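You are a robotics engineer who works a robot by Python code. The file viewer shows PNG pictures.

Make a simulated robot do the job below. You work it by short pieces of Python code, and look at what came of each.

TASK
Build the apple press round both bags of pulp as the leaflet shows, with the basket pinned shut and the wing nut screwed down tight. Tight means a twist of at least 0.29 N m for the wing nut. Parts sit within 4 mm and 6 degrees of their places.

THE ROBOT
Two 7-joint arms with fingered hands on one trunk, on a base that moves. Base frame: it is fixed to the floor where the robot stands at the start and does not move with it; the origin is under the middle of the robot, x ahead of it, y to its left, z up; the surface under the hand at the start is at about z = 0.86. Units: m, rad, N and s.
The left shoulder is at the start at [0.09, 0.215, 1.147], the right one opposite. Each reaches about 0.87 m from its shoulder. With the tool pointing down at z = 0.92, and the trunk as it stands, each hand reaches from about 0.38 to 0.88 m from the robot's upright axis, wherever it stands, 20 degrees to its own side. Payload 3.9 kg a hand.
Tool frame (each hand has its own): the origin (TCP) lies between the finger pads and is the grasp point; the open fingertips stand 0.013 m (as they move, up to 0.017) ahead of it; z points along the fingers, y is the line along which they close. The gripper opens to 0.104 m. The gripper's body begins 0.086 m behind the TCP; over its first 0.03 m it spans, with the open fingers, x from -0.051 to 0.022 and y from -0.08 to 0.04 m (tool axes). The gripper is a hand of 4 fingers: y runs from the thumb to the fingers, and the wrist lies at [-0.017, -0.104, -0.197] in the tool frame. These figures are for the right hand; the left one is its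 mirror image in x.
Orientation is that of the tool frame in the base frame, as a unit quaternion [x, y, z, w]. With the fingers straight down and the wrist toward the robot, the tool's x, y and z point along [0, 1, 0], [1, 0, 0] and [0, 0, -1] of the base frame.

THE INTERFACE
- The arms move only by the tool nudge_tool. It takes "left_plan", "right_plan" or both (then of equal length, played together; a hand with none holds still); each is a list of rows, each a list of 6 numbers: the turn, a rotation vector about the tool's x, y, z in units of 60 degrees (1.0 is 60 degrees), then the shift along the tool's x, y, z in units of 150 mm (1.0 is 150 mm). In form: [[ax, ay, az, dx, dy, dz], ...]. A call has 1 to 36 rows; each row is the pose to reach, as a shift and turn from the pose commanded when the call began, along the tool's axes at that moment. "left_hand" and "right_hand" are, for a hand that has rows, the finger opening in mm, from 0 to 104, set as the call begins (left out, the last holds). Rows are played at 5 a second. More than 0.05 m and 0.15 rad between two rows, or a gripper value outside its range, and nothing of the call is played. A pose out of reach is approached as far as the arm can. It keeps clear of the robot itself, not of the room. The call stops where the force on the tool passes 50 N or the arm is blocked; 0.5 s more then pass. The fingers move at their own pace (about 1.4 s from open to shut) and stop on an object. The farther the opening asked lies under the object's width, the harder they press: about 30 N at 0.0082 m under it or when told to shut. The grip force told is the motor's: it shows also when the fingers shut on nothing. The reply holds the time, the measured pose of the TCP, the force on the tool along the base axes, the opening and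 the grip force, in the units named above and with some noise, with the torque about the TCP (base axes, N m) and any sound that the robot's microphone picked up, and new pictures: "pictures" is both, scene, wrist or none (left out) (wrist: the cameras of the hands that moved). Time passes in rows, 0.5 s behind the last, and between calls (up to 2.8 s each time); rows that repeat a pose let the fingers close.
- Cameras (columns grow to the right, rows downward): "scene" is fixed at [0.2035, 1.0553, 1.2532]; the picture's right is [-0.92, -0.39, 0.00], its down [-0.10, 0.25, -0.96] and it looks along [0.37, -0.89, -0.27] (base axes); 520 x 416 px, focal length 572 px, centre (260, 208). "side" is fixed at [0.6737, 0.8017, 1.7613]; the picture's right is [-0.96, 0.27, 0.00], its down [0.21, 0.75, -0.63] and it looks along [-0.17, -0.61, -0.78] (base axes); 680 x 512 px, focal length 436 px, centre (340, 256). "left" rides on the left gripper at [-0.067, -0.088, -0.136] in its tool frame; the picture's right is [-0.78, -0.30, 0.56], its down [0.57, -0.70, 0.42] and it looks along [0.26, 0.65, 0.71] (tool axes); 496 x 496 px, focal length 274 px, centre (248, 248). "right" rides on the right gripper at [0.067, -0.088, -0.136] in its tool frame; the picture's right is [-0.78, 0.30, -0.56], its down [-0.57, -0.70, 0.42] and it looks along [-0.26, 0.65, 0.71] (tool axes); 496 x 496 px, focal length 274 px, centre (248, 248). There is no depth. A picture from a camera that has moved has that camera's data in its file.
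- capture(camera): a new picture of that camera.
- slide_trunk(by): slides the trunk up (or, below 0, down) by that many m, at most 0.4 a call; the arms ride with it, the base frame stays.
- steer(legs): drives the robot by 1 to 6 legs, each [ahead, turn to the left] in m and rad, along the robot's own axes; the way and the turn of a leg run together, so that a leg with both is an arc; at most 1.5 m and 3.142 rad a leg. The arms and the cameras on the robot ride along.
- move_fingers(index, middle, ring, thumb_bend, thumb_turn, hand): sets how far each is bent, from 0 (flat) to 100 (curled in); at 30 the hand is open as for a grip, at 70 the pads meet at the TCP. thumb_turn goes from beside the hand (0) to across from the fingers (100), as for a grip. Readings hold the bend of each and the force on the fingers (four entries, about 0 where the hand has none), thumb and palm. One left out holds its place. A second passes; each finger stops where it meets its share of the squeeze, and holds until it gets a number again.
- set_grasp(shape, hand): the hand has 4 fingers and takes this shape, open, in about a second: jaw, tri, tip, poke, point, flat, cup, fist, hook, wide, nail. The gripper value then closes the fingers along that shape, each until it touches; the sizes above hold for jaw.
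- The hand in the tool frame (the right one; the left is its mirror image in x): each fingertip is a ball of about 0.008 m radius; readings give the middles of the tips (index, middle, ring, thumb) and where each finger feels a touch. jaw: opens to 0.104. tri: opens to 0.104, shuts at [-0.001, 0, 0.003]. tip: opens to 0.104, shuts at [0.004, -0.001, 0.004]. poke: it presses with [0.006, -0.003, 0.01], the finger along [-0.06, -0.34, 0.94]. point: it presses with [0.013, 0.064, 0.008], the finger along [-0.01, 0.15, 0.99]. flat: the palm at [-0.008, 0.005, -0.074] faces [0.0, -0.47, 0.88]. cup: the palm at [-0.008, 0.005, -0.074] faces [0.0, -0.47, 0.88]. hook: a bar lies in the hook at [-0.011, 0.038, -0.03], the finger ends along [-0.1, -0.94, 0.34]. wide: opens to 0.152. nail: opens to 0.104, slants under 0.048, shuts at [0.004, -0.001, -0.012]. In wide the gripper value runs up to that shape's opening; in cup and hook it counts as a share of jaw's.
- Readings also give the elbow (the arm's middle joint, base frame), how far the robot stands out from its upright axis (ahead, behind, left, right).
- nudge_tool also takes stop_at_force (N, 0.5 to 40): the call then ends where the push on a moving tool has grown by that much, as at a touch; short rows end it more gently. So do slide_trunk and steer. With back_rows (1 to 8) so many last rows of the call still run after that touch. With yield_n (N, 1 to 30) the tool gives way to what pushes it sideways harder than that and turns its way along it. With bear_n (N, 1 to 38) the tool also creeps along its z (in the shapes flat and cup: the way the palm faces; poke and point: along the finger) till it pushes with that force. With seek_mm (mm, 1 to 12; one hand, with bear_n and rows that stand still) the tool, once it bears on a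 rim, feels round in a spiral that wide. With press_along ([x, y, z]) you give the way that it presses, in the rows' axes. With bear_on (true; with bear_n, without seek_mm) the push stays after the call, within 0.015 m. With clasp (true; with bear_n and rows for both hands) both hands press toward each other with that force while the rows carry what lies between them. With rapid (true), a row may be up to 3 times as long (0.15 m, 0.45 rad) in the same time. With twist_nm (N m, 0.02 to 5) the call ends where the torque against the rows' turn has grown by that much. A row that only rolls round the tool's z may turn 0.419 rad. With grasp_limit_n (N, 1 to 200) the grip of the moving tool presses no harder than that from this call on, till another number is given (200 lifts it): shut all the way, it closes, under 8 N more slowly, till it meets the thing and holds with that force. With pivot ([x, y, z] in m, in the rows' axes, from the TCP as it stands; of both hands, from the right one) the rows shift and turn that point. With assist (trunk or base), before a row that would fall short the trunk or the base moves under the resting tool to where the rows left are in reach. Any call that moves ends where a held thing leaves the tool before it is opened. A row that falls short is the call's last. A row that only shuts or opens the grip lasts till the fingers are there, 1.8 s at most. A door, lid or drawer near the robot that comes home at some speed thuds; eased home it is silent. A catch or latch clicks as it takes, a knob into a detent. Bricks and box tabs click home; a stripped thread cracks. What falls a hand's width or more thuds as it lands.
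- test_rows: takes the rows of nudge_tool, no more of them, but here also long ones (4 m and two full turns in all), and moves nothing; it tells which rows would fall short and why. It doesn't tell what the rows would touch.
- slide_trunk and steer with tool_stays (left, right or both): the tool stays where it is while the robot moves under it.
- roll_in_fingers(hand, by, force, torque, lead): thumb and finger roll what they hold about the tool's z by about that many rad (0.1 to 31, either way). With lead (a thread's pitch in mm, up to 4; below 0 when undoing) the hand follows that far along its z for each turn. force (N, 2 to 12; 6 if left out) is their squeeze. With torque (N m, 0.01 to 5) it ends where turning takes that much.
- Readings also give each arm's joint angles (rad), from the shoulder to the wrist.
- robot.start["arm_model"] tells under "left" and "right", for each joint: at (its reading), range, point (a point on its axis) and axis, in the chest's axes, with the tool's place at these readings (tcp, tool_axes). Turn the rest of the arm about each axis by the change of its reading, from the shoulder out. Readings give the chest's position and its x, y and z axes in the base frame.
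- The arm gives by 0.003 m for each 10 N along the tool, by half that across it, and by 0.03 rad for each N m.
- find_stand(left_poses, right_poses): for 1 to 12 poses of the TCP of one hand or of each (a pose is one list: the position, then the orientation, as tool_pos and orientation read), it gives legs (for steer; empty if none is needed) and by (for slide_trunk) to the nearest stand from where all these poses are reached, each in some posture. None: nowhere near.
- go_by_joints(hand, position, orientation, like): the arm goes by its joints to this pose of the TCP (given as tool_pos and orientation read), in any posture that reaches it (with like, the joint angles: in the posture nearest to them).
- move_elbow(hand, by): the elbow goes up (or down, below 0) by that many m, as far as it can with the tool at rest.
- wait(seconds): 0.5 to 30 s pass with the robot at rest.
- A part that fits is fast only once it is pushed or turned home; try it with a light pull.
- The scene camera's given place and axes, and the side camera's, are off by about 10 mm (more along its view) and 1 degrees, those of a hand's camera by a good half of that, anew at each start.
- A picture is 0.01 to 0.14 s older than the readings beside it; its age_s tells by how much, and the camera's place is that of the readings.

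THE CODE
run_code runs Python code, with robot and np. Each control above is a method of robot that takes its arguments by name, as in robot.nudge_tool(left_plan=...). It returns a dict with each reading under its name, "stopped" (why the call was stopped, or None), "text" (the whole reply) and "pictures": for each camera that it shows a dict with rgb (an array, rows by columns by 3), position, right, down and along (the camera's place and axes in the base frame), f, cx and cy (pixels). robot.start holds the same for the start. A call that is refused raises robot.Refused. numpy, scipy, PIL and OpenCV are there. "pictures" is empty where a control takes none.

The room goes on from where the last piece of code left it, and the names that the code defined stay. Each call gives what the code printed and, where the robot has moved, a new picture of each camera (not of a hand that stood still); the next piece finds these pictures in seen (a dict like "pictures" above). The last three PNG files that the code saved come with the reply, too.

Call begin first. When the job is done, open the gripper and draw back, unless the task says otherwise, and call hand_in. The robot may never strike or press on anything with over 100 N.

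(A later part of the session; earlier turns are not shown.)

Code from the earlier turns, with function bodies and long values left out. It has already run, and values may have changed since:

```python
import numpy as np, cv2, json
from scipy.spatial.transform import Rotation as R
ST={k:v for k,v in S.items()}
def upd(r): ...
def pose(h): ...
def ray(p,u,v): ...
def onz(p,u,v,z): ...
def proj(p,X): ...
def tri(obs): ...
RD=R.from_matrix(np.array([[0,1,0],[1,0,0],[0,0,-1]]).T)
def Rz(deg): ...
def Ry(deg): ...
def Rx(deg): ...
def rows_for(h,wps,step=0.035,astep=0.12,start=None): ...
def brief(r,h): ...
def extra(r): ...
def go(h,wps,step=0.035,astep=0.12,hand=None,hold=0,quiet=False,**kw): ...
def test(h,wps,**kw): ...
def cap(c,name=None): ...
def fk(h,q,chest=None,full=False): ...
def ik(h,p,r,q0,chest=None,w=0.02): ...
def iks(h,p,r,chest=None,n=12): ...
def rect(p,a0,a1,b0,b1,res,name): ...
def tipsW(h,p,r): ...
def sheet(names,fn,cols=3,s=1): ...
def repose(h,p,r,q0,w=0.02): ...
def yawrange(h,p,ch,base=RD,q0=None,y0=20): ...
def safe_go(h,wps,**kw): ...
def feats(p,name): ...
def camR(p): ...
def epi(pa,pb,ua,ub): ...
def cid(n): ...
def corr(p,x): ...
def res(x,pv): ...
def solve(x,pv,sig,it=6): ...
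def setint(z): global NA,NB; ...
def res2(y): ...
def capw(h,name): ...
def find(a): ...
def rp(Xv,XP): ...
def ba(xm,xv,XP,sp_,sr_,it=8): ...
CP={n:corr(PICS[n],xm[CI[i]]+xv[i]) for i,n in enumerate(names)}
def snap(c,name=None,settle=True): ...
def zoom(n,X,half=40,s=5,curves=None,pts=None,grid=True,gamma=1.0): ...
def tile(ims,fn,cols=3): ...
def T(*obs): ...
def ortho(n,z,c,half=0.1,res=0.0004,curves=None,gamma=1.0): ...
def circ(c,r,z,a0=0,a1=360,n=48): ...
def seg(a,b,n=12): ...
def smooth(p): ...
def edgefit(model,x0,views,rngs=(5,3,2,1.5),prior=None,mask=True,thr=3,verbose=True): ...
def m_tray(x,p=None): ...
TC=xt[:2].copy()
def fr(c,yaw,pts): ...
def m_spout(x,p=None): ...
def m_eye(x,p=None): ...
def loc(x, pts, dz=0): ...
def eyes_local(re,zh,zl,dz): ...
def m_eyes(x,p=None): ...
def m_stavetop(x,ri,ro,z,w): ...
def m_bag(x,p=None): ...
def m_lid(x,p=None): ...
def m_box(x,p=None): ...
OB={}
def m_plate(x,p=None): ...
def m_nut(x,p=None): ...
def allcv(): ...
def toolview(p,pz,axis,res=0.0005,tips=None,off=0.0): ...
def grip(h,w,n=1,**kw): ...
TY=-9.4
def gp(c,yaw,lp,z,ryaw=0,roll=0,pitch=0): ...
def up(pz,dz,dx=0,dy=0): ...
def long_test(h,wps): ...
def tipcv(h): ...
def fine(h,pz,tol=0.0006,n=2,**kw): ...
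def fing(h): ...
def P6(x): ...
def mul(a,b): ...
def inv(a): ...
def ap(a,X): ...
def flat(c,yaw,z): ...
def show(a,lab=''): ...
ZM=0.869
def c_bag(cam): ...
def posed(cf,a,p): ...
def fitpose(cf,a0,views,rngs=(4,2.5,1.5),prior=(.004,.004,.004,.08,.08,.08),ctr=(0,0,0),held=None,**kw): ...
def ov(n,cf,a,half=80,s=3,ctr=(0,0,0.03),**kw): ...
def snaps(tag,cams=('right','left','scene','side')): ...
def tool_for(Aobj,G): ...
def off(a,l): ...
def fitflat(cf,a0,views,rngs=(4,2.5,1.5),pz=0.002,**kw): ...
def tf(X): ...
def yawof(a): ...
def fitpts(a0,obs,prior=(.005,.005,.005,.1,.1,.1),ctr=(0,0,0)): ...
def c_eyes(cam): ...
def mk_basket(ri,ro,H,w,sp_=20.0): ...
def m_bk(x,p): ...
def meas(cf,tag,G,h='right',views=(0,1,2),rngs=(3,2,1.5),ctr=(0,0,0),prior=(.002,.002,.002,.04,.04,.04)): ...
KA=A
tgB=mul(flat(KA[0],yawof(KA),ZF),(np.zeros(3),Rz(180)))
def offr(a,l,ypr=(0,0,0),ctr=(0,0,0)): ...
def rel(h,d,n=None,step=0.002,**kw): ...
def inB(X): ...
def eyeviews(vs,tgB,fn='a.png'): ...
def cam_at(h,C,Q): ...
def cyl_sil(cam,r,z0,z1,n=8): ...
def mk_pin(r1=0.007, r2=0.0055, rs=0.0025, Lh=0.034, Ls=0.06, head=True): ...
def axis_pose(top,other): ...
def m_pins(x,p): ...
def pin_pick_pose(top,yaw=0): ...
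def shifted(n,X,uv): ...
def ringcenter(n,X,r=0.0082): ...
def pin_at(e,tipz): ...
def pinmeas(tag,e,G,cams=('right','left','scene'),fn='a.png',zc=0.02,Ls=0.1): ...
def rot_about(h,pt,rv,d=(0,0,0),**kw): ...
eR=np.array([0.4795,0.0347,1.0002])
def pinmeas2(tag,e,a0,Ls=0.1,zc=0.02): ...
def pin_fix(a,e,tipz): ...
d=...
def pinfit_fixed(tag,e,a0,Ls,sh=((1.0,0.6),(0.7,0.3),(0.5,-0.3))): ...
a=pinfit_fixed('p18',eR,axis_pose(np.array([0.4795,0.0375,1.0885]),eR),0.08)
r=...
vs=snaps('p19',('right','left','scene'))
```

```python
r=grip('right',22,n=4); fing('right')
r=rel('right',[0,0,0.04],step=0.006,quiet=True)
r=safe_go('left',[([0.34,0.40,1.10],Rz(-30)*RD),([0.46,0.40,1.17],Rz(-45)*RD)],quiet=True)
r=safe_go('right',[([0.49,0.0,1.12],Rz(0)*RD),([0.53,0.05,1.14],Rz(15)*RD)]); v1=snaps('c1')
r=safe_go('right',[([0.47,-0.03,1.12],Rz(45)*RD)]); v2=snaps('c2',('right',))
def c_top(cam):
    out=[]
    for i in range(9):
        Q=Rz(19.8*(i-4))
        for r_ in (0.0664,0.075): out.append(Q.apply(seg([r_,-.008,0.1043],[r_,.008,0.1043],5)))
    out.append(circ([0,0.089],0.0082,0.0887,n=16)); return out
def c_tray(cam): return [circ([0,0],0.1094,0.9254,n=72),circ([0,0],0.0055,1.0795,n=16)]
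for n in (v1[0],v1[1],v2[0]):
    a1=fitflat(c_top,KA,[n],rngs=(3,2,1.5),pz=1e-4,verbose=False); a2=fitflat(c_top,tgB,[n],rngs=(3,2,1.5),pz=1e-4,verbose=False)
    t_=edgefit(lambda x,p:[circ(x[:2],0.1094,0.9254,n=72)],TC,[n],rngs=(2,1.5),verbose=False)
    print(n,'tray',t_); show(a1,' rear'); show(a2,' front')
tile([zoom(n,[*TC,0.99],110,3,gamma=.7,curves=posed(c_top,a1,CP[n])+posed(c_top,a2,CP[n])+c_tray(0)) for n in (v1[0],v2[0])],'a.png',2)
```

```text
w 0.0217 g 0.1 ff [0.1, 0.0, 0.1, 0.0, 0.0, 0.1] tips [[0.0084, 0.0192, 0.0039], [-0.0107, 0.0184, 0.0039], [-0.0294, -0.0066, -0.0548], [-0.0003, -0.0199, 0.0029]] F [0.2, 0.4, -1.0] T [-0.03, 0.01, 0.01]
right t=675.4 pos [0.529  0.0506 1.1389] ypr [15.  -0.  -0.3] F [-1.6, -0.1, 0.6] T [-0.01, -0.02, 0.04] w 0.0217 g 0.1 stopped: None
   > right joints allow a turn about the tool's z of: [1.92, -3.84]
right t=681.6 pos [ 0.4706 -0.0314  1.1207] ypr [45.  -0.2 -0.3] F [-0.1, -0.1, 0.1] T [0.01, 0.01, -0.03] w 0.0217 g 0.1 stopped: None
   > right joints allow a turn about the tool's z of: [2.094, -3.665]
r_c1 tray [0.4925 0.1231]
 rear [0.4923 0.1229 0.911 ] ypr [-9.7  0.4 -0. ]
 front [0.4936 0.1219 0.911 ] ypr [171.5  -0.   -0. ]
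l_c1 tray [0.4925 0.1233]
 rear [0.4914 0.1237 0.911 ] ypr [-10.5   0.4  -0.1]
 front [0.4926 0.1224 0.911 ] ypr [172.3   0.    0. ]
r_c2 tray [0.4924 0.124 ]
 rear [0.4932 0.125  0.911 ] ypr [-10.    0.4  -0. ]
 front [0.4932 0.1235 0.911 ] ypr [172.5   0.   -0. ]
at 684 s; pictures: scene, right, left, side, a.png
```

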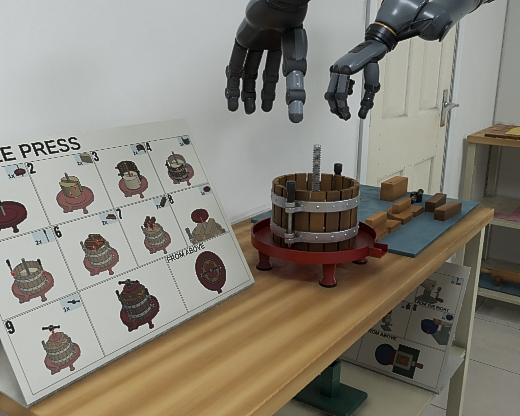

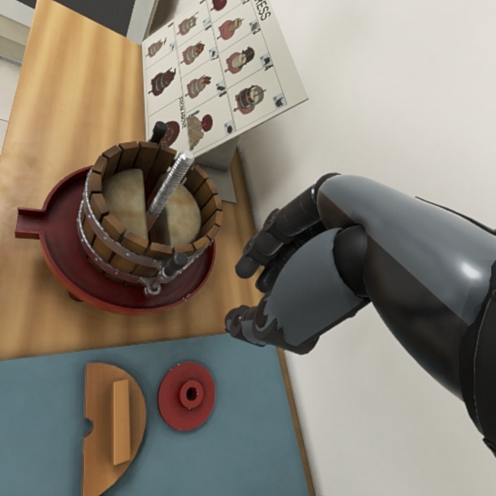

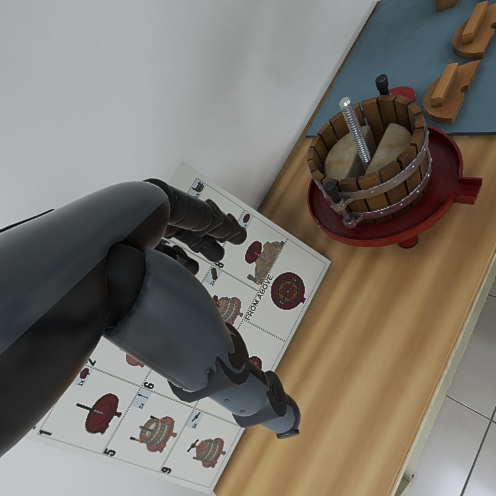

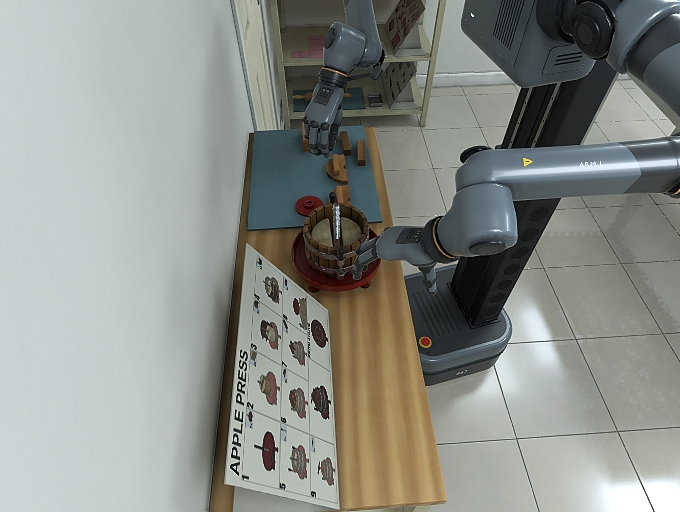

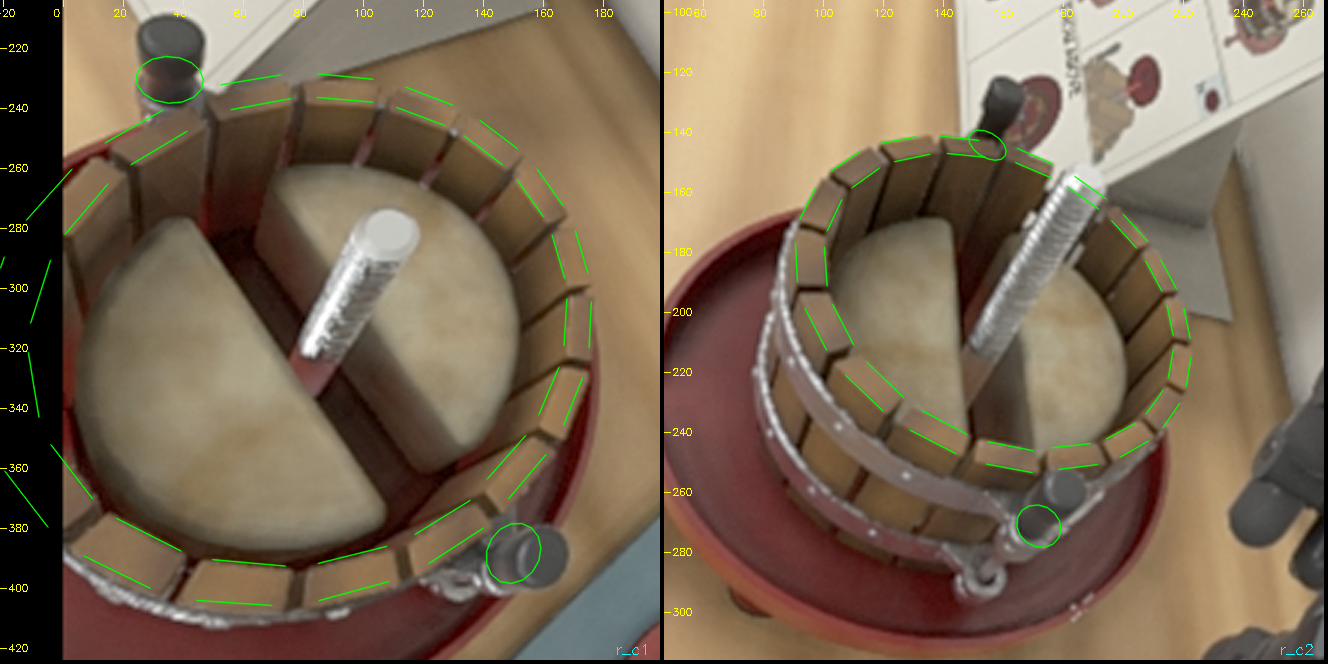

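```python
def c_lid(cam):
    Rr,t,b0,b1,bl,bz=0.0635,0.0143,0.0244,0.0401,0.0379,0.0357
    out=[circ([0,0],Rr,t,-85,85,30),seg([0.001,-Rr+.003,t],[0.001,-.012,t],10),seg([0.001,Rr-.003,t],[0.001,.012,t],10),
      seg([b0,-bl+.002,bz],[b0,bl-.002,bz]),seg([b1,-bl+.002,bz],[b1,bl-.002,bz]),seg([b0+.002,bl,bz],[b1-.002,bl,bz],4),seg([b0+.002,-bl,bz],[b1-.002,-bl,bz],4)]
    for s in(-1,1): out.append(seg([0.001,s*(Rr-.003),0.0003],[0.001,s*.012,0.0003],10) if cam[0]<-0.04 else None)
    for i in range(6):
        a0=-85+170*i/6;a1=a0+170/6; am=np.radians((a0+a1)/2); n=np.array([np.cos(am),np.sin(am),0])
        out.append(circ([0,0],Rr,0.0003,a0,a1,5) if (cam-n*Rr)@n>0.04 else None)
    return out
L2=flat(OB['lid2'][:2],OB['lid2'][2]*1000,ZM); L1=flat(OB['lid1'][:2],OB['lid1'][2]*1000,ZM)
def pinch_pose(Aobj,lp,ryaw,roll,mid=(0.004,-0.001,0.0035),pitch=0):
    Q=Aobj[1]*Rz(ryaw)*RD*Ry(roll)*Rx(pitch)*R.from_euler('z',14,degrees=True)
    return ap(Aobj,np.array(lp,float))-Q.apply(mid),Q
pk=pinch_pose(L2,[0.0322,0.013,0.0283],180,12); show(pk)
print('line dir',pk[1].apply([0.0074,0.030,0.001]))
tgF=flat(TC,TY+180,0.9835); tgR=flat(TC,TY,0.9835)
pl=mul(tgF,mul(inv(L2),pk))
print('spindle in tool',ap(inv(pl),np.array([[*TC,z] for z in (1.01,1.03,1.05,1.079)])))
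upd(robot.set_grasp(shape='tip',hand='right'))
path=[([0.42,-0.15,1.08],Rz(90)*RD),up(pk,0.08),up(pk,0.035)]
long_test('right',path+[pk,up(pk,0.17),([0.40,-0.1,1.08],Rz(70)*RD*Ry(12)),up(pl,0.06,-0.03,-0.05),pl])
```

```text
[ 0.4    -0.214   0.8999] ypr [-115.3  -11.6 -177.1]
line dir [-0.0304  0.0058 -0.001 ]
spindle in tool [[ 0.0238  0.0273  0.008 ]
 [ 0.0278  0.0263 -0.0116]
 [ 0.0318  0.0252 -0.0312]
 [ 0.0377  0.0238 -0.0595]]
17 every row is in reach
at 687 s; pictures: scene, right, side
```

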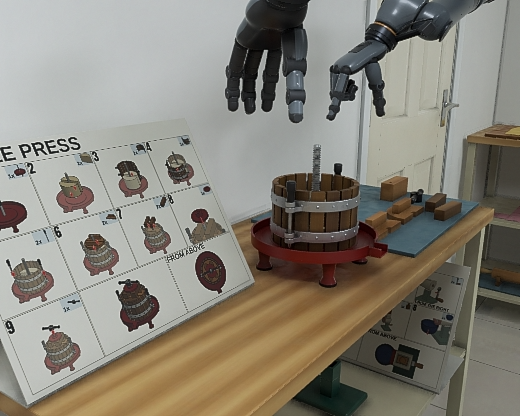

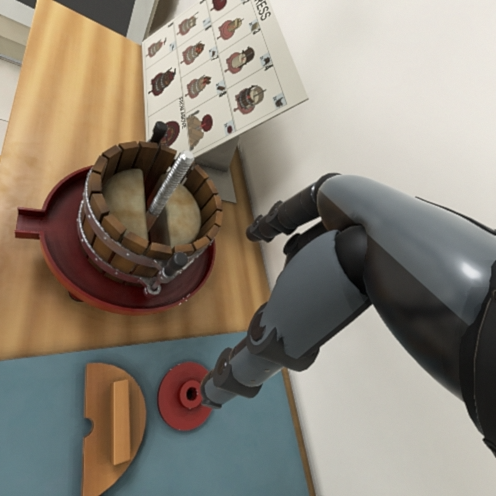

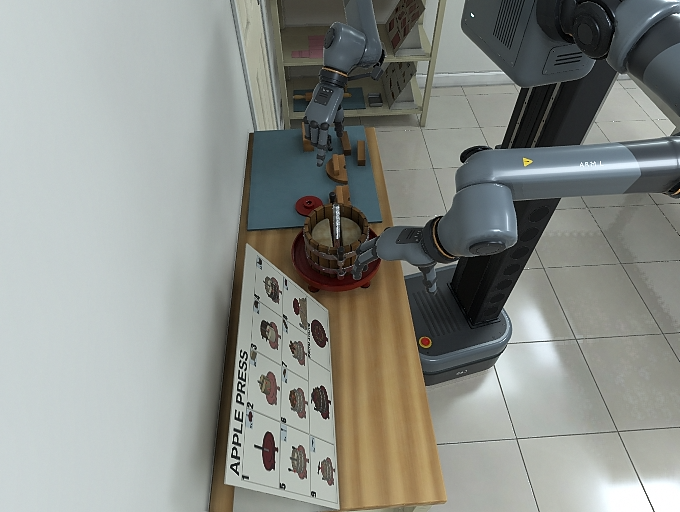

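```python
r=go('right',path,hand=38)
vs=snaps('d1',('right',))
A=fitflat(c_lid,L2,vs,rngs=(3,2,1.5),pz=3e-4); show(mul(inv(L2),A),'rel')
pk=pinch_pose(A,[0.0322,0.013,0.0283],180,12)
r=go('right',[up(pk,0.02),pk],step=0.005,stop_at_force=3.5); print(pose('right')[0]-pk[0])
G=mul(inv(pose('right')),A); pk=pose('right')
r=grip('right',0,n=8,grasp_limit_n=16); fing('right'); print(r.get('right_touch'))
r=go('right',[up(pk,0.02)],step=0.005); fing('right')
vs,A=meas(c_lid,'d2',G,views=(0,3),rngs=(6,4,2,1.5),ctr=(0.032,0.013,0.028),prior=(.002,.002,.002,.15,.15,.15)); show(A)
tile([ov(vs[0],c_lid,A,120,3,ctr=(0.02,0,.01)),ov(vs[3],c_lid,A,40,9,ctr=(0.02,0,.01))],'a.png',2)
```

```text
right t=694.4 pos [ 0.4009 -0.2121  0.9365] ypr [155.4   2.7  11.7] F [-0.2, 0.7, -0.4] T [0.01, 0.0, -0.03] w 0.0373 g 0.2 stopped: None
   > right joints allow a turn about the tool's z of: [1.222, -2.269]
fit [ 0.0003 -0.0014 -0.0001  0.     -0.     -0.0048] n 68 med 0.22
rel [ 0.0003 -0.0014 -0.0001] ypr [-0.3 -0.   0. ]
right t=698.8 pos [ 0.4004 -0.2161  0.8989] ypr [154.8   2.7  11.6] F [-0.2, -0.1, -0.5] T [0.02, 0.01, 0.01] w 0.0373 g 0.0 stopped: None
   > right joints allow a turn about the tool's z of: [1.222, -2.094]
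[ 0.0003 -0.0005 -0.0009]
  w 0.0112 g 15.7 ff [15.4, 0.1, 0.0, 0.0, 15.4, 0.0] tips [[0.0079, 0.0105, 0.003], [-0.011, -0.0019, -0.0579], [-0.0299, -0.0049, -0.0641], [-0.0019, -0.0143, 0.0013]] F [-0.2, -0.3, 0.4] T [0.01, -0.03, 0.02]
[[0.0057, 0.0049, 0.0036], None, None, [0.0, -0.0098, 0.0017]]
right t=704.1 pos [ 0.4013 -0.2157  0.9184] ypr [154.7   2.9  11.6] F [-0.2, -0.6, -1.5] T [0.03, -0.01, -0.02] w 0.0113 g 16.0 stopped: None
   > right joints allow a turn about the tool's z of: [1.222, -2.269]
  w 0.0113 g 16.0 ff [16.1, 0.0, 0.1, 0.0, 16.1, 0.0] tips [[0.0079, 0.0105, 0.003], [-0.011, -0.0019, -0.0579], [-0.0304, -0.004, -0.0642], [0.0006, -0.015, 0.002]] F [-0.2, -0.6, -1.5] T [0.03, -0.01, -0.02]
fit [ 0.0005  0.0006  0.0004  0.0249 -0.0238  0.016 ] n 150 med 0.22
 [ 0.3674 -0.2253  0.8877] ypr [-10.4  -1.4   1.4]
at 708 s; pictures: scene, right, side, a.png
```

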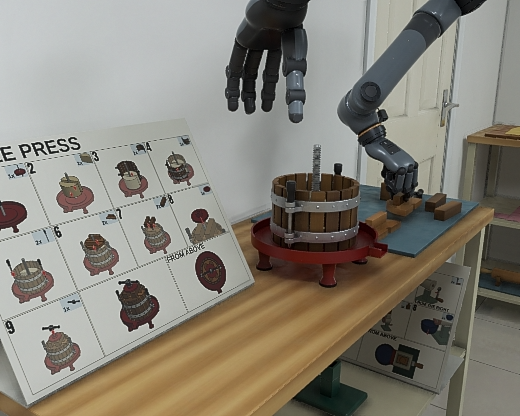

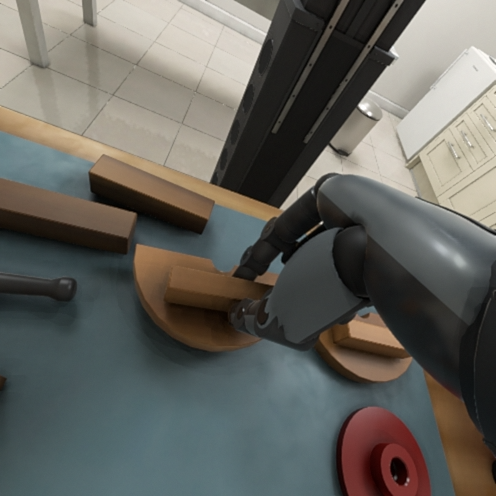

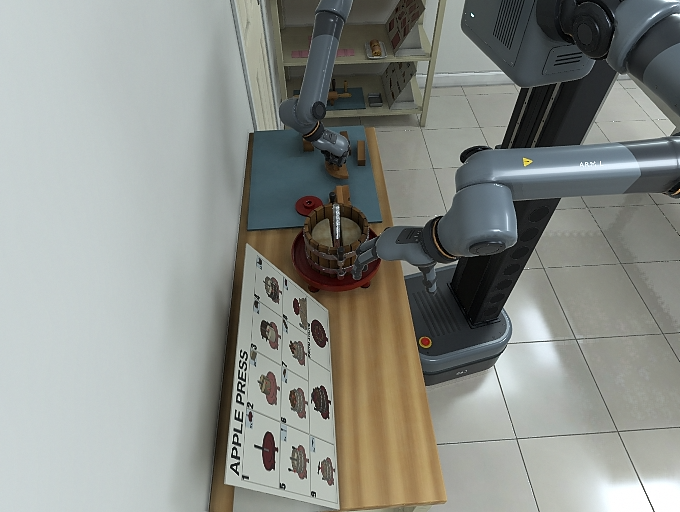

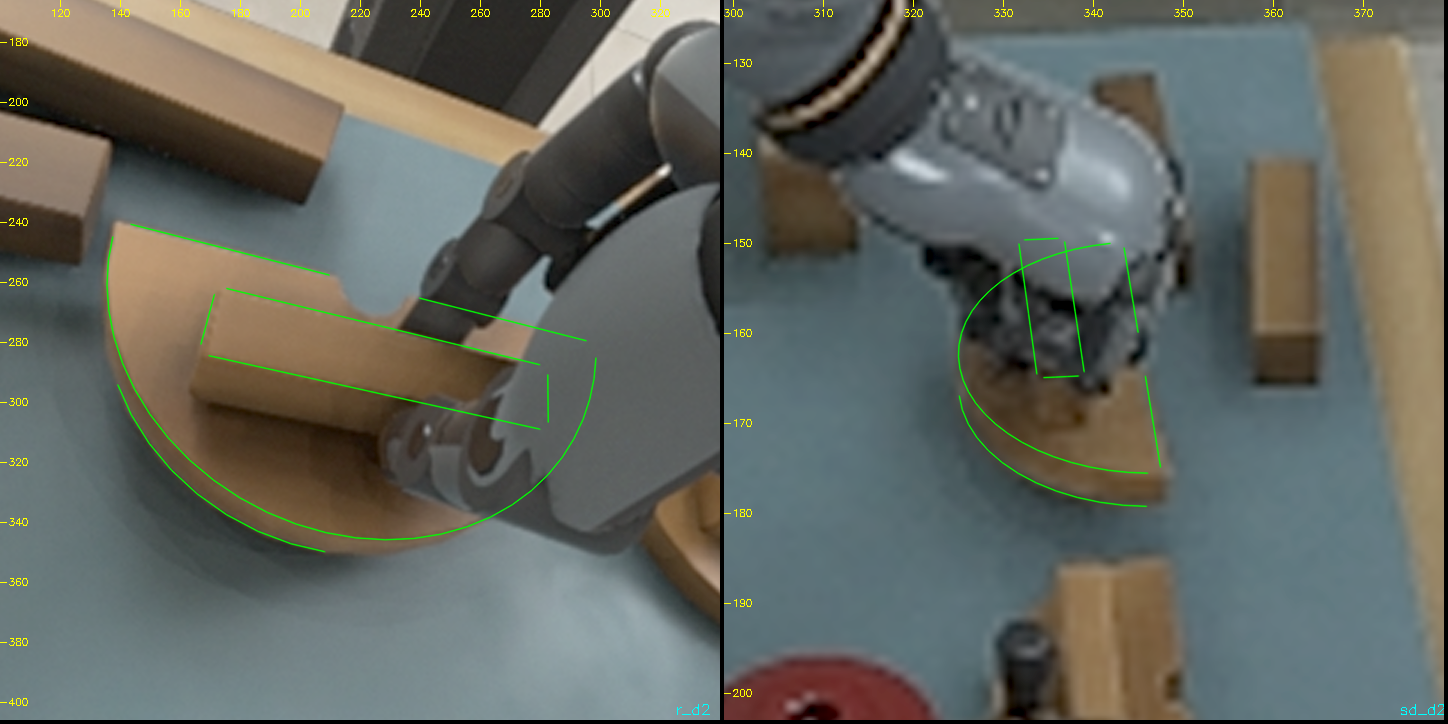

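```python
G=mul(inv(pose('right')),A)
r=go('right',[up(pk,0.17)],step=0.015,quiet=True)
r=safe_go('right',[([0.40,-0.12,1.085],Rz(70)*RD*Ry(12)),tool_for(off(tgF,[0.04,0.09,0.065]),G)],astep=0.09)
r=safe_go('right',[tool_for(off(tgF,[0.025,0.0,0.06]),G),tool_for(off(tgF,[0.006,0.0,0.045]),G)],step=0.01,stop_at_force=4); fing('right')
def trayshift(n):
    t_=edgefit(lambda x,p:[circ(x[:2],0.1094,0.9254,n=72)],TC,[n],rngs=(2,1.5),verbose=False); return t_-TC
def show4(vs,cf,A,ctr=(0.02,0,0.01)): tile([ov(vs[0],cf,A,120,3,ctr=ctr),ov(vs[1],cf,A,60,6,ctr=ctr),ov(vs[2],cf,A,60,6,ctr=ctr),ov(vs[3],cf,A,45,8,ctr=ctr)],'a.png',2)
vs,A=meas(c_lid,'d3',G,views=(0,1,2),rngs=(4,2,1.5),ctr=(0.032,0.013,0.028),prior=(.002,.002,.002,.1,.1,.1)); show(mul(inv(tgF),A),'rel'); print(trayshift(vs[0]),trayshift(vs[1]))
show4(vs,c_lid,A)
```

```text
right t=721.5 pos [0.4005 0.0288 1.0762] ypr [-23.8   1.8  13.2] F [0.1, 0.3, -0.9] T [-0.05, 0.0, -0.04] w 0.0102 g 15.5 stopped: None
   > right joints allow a turn about the tool's z of: [0.524, -5.236]
right t=727.6 pos [0.4524 0.1129 1.0586] ypr [-23.8   1.8  13.2] F [0.3, -0.4, -1.0] T [-0.02, 0.04, 0.02] w 0.0102 g 15.8 stopped: None
   > right joints allow a turn about the tool's z of: [0.873, -4.538]
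  w 0.0102 g 15.8 ff [14.7, 0.1, 0.1, 0.0, 14.8, 0.0] tips [[0.0079, 0.0105, 0.003], [-0.011, -0.0019, -0.0579], [-0.0304, -0.004, -0.0642], [0.0006, -0.015, 0.002]] F [0.3, -0.4, -1.0] T [-0.02, 0.04, 0.02]
fit [ 0.0005  0.0001 -0.001   0.0241 -0.0132  0.0238] n 253 med 0.25
rel [ 0.0069 -0.0006  0.0437] ypr [ 1.7 -0.9  1.5]
[ 0.0007 -0.0005] [0.0004 0.0002]
at 732 s; pictures: scene, right, side, a.png
```

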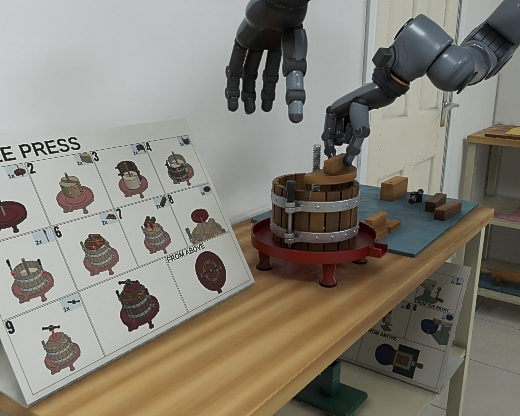

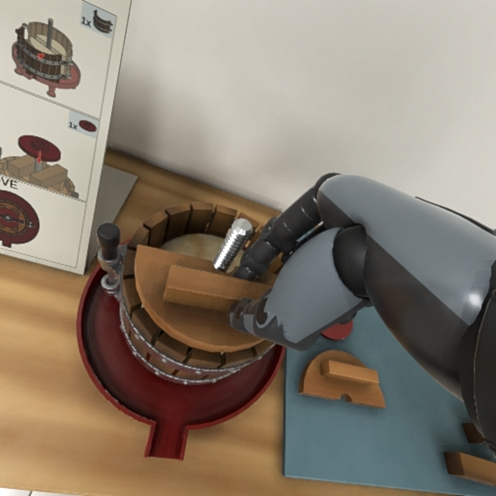

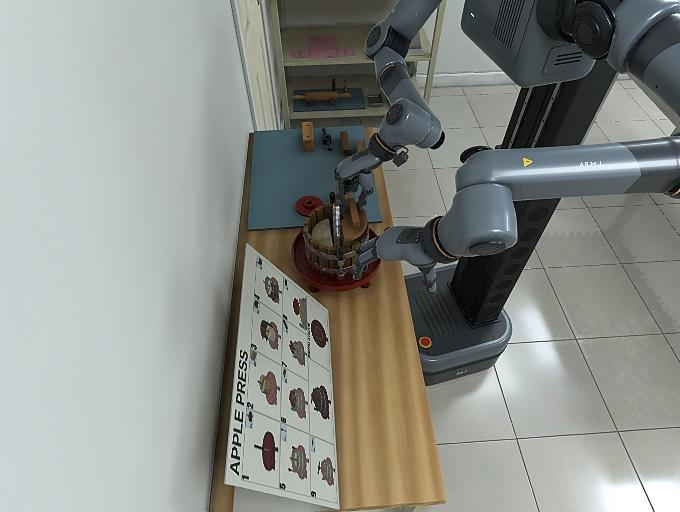

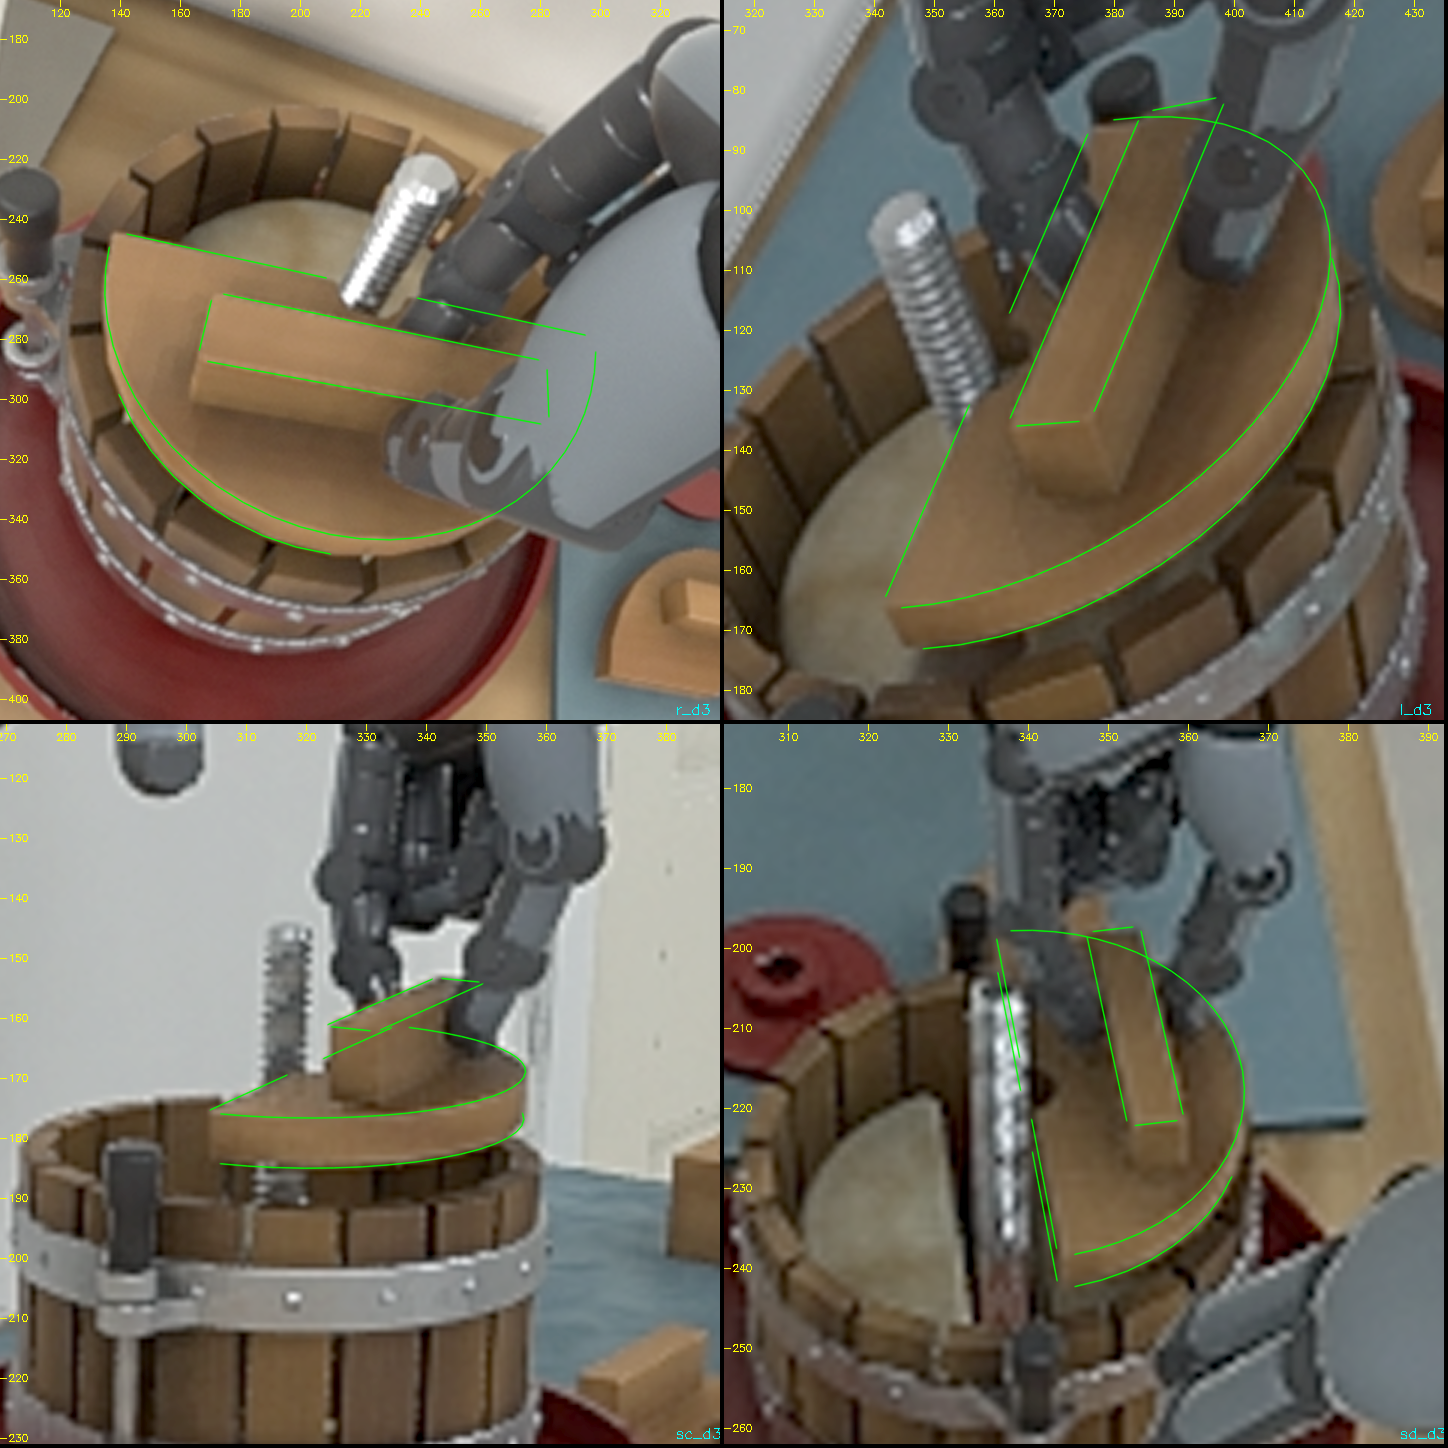

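```python
TC=TC+[0.0004,0]
tgF=flat(TC,TY+180,0.9835); tgR=flat(TC,TY,0.9835)
G=mul(inv(pose('right')),A)
r=go('right',[tool_for(off(tgF,[0.0007,0.0,0.037]),G)],step=0.002,stop_at_force=3.5)
vs,A=meas(c_lid,'d4',G,views=(0,1,2),rngs=(3,2,1.5),ctr=(0.032,0.013,0.028)); e=mul(inv(tgF),A); show(e,'rel')
G=mul(inv(pose('right')),A)
r=go('right',[tool_for(off(tgF,[0.0007,0.0,0.034]),G),tool_for(off(tgF,[0.0007,0.0,-0.004]),G)],step=0.0015,stop_at_force=3.5); fing('right')
vs,A=meas(c_lid,'d5',G,views=(0,1),rngs=(3,2,1.5),ctr=(0.032,0.013,0.028)); e=mul(inv(tgF),A); show(e,'rel'); print(ST['right_mean force'],ST.get('right_touch'))
show4(vs,c_lid,A)
```

```text
right t=735.2 pos [0.4569 0.1128 1.0517] ypr [-25.4   1.4  15. ] F [0.4, 0.4, -1.3] T [0.0, 0.01, 0.02] w 0.0101 g 16.2 stopped: None
   > right joints allow a turn about the tool's z of: [0.873, -4.887]
fit [-0.0005  0.0002  0.0001  0.0032  0.0054  0.026 ] n 251 med 0.25
rel [ 0.0015 -0.0004  0.0381] ypr [0.9 0.2 0.2]
right t=746.0 pos [0.459  0.1127 1.0149] ypr [-26.5   1.7  15.2] F [0.1, -0.6, 0.2] T [0.01, 0.02, 0.01] w 0.0102 g 16.5 stopped: stopped in row 28 (right hand): the force on the tool changed by as much as was asked; the commanded pose now lies on the row's line, as far along as the tool got
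   > right joints allow a turn about the tool's z of: [0.698, -5.236]
   > stopped in row 28 (right hand): the force on the tool changed by as much as was asked; the commanded pose now lies on the row's line, as far along as the tool got
  w 0.0102 g 16.5 ff [15.2, 0.1, 0.0, 0.0, 15.1, 0.0] tips [[0.0079, 0.0105, 0.003], [-0.011, -0.0019, -0.0579], [-0.0304, -0.004, -0.0642], [0.0006, -0.015, 0.002]] F [0.1, -0.6, 0.2] T [0.01, 0.02, 0.01]
fit [ 0.0011  0.0006 -0.0005 -0.0054 -0.0133 -0.0278] n 132 med 0.42
rel [0.0001 0.0001 0.0004] ypr [-1.2 -0.7 -0.5]
[-0.22, 0.1, 1.15] [[0.006, 0.0059, 0.0045], None, None, [0.0023, -0.0096, 0.0026]]
at 750 s; pictures: scene, right, side, a.png
```

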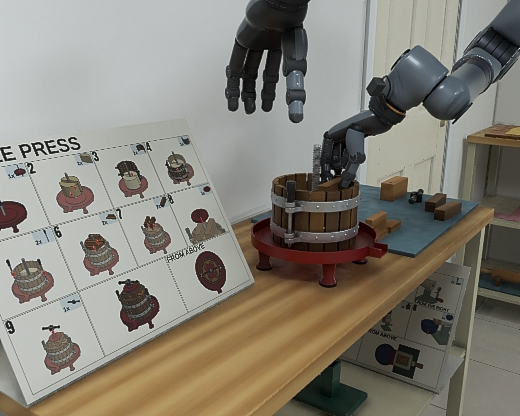

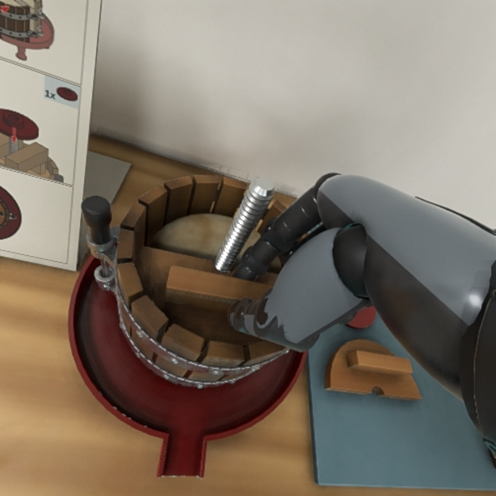

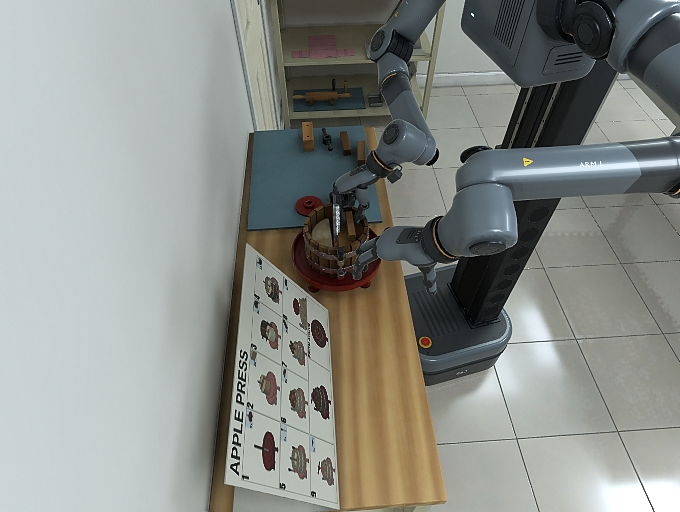

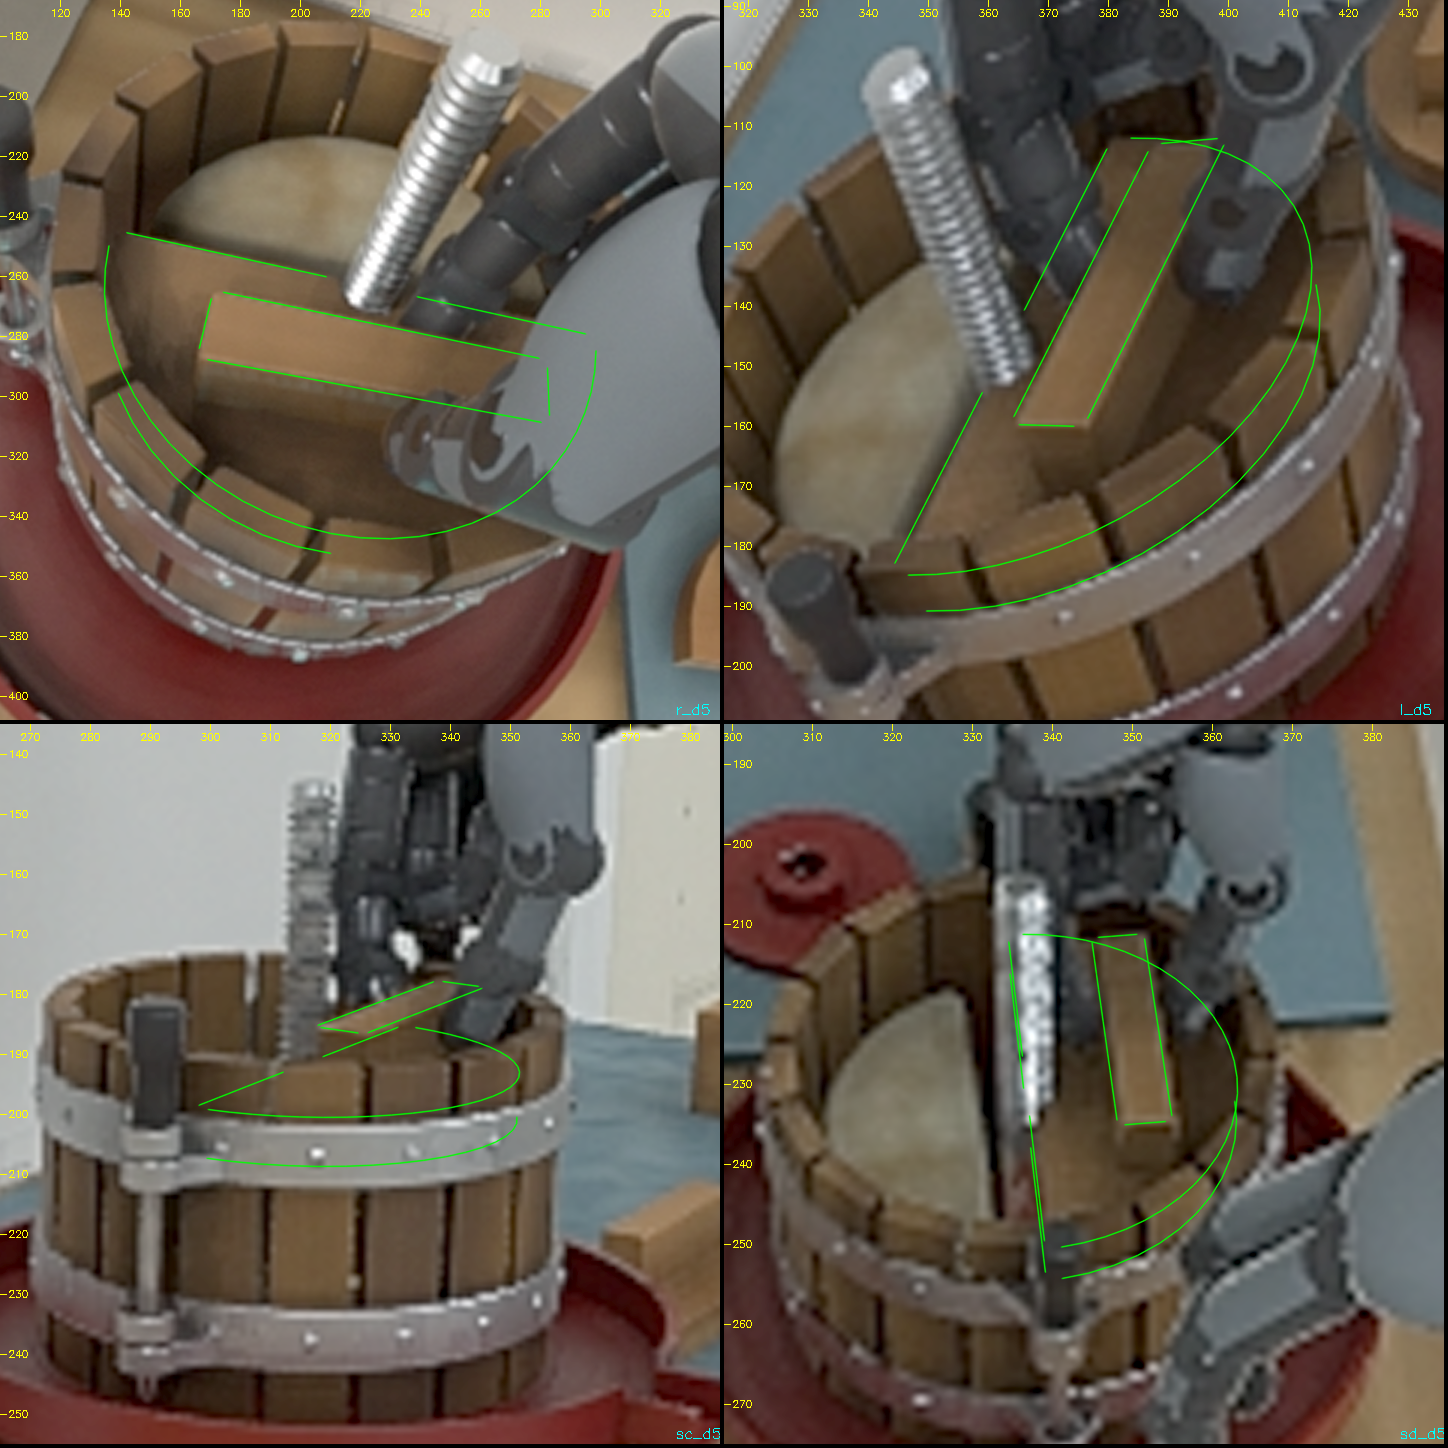

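```python
r=grip('right',22,n=4); fing('right')
P,Q=pose('right')
r=go('right',[(P+Rz(TY).apply([0,-0.002,0.015]),Q),(P+Rz(TY).apply([0,-0.01,0.04]),Q),(P+Rz(TY).apply([0.0,-0.05,0.09]),Q)],step=0.008)
vs=snaps('d6')
def c_lid_in(cam): return c_lid(cam)[1:7]
LF=fitflat(c_lid_in,A,vs[:2],rngs=(3,2,1.5)); show(mul(inv(tgF),LF),'rel')
show4(vs,c_lid_in,LF)
```

```text
w 0.0224 g 0.0 ff [0.0, 0.0, 0.0, 0.0, 0.1, 0.1] tips [[0.0079, 0.0182, 0.0033], [-0.011, -0.0041, -0.0462], [-0.0297, -0.0076, -0.0535], [0.0001, -0.0198, 0.0025]] F [-0.3, 0.8, 0.0] T [-0.02, 0.01, -0.02]
right t=757.8 pos [0.4505 0.0635 1.1031] ypr [-26.5   1.8  15.2] F [0.3, 0.1, -0.8] T [0.0, 0.05, 0.05] w 0.0224 g 0.1 stopped: None
   > right joints allow a turn about the tool's z of: [0.524, -4.887]
fit [ 0.0009 -0.0013  0.0008  0.      0.      0.0118] n 110 med 0.06
rel [ 0.0009 -0.0011  0.0012] ypr [-0.5 -0.7 -0.5]
at 762 s; pictures: scene, right, side, a.png
```

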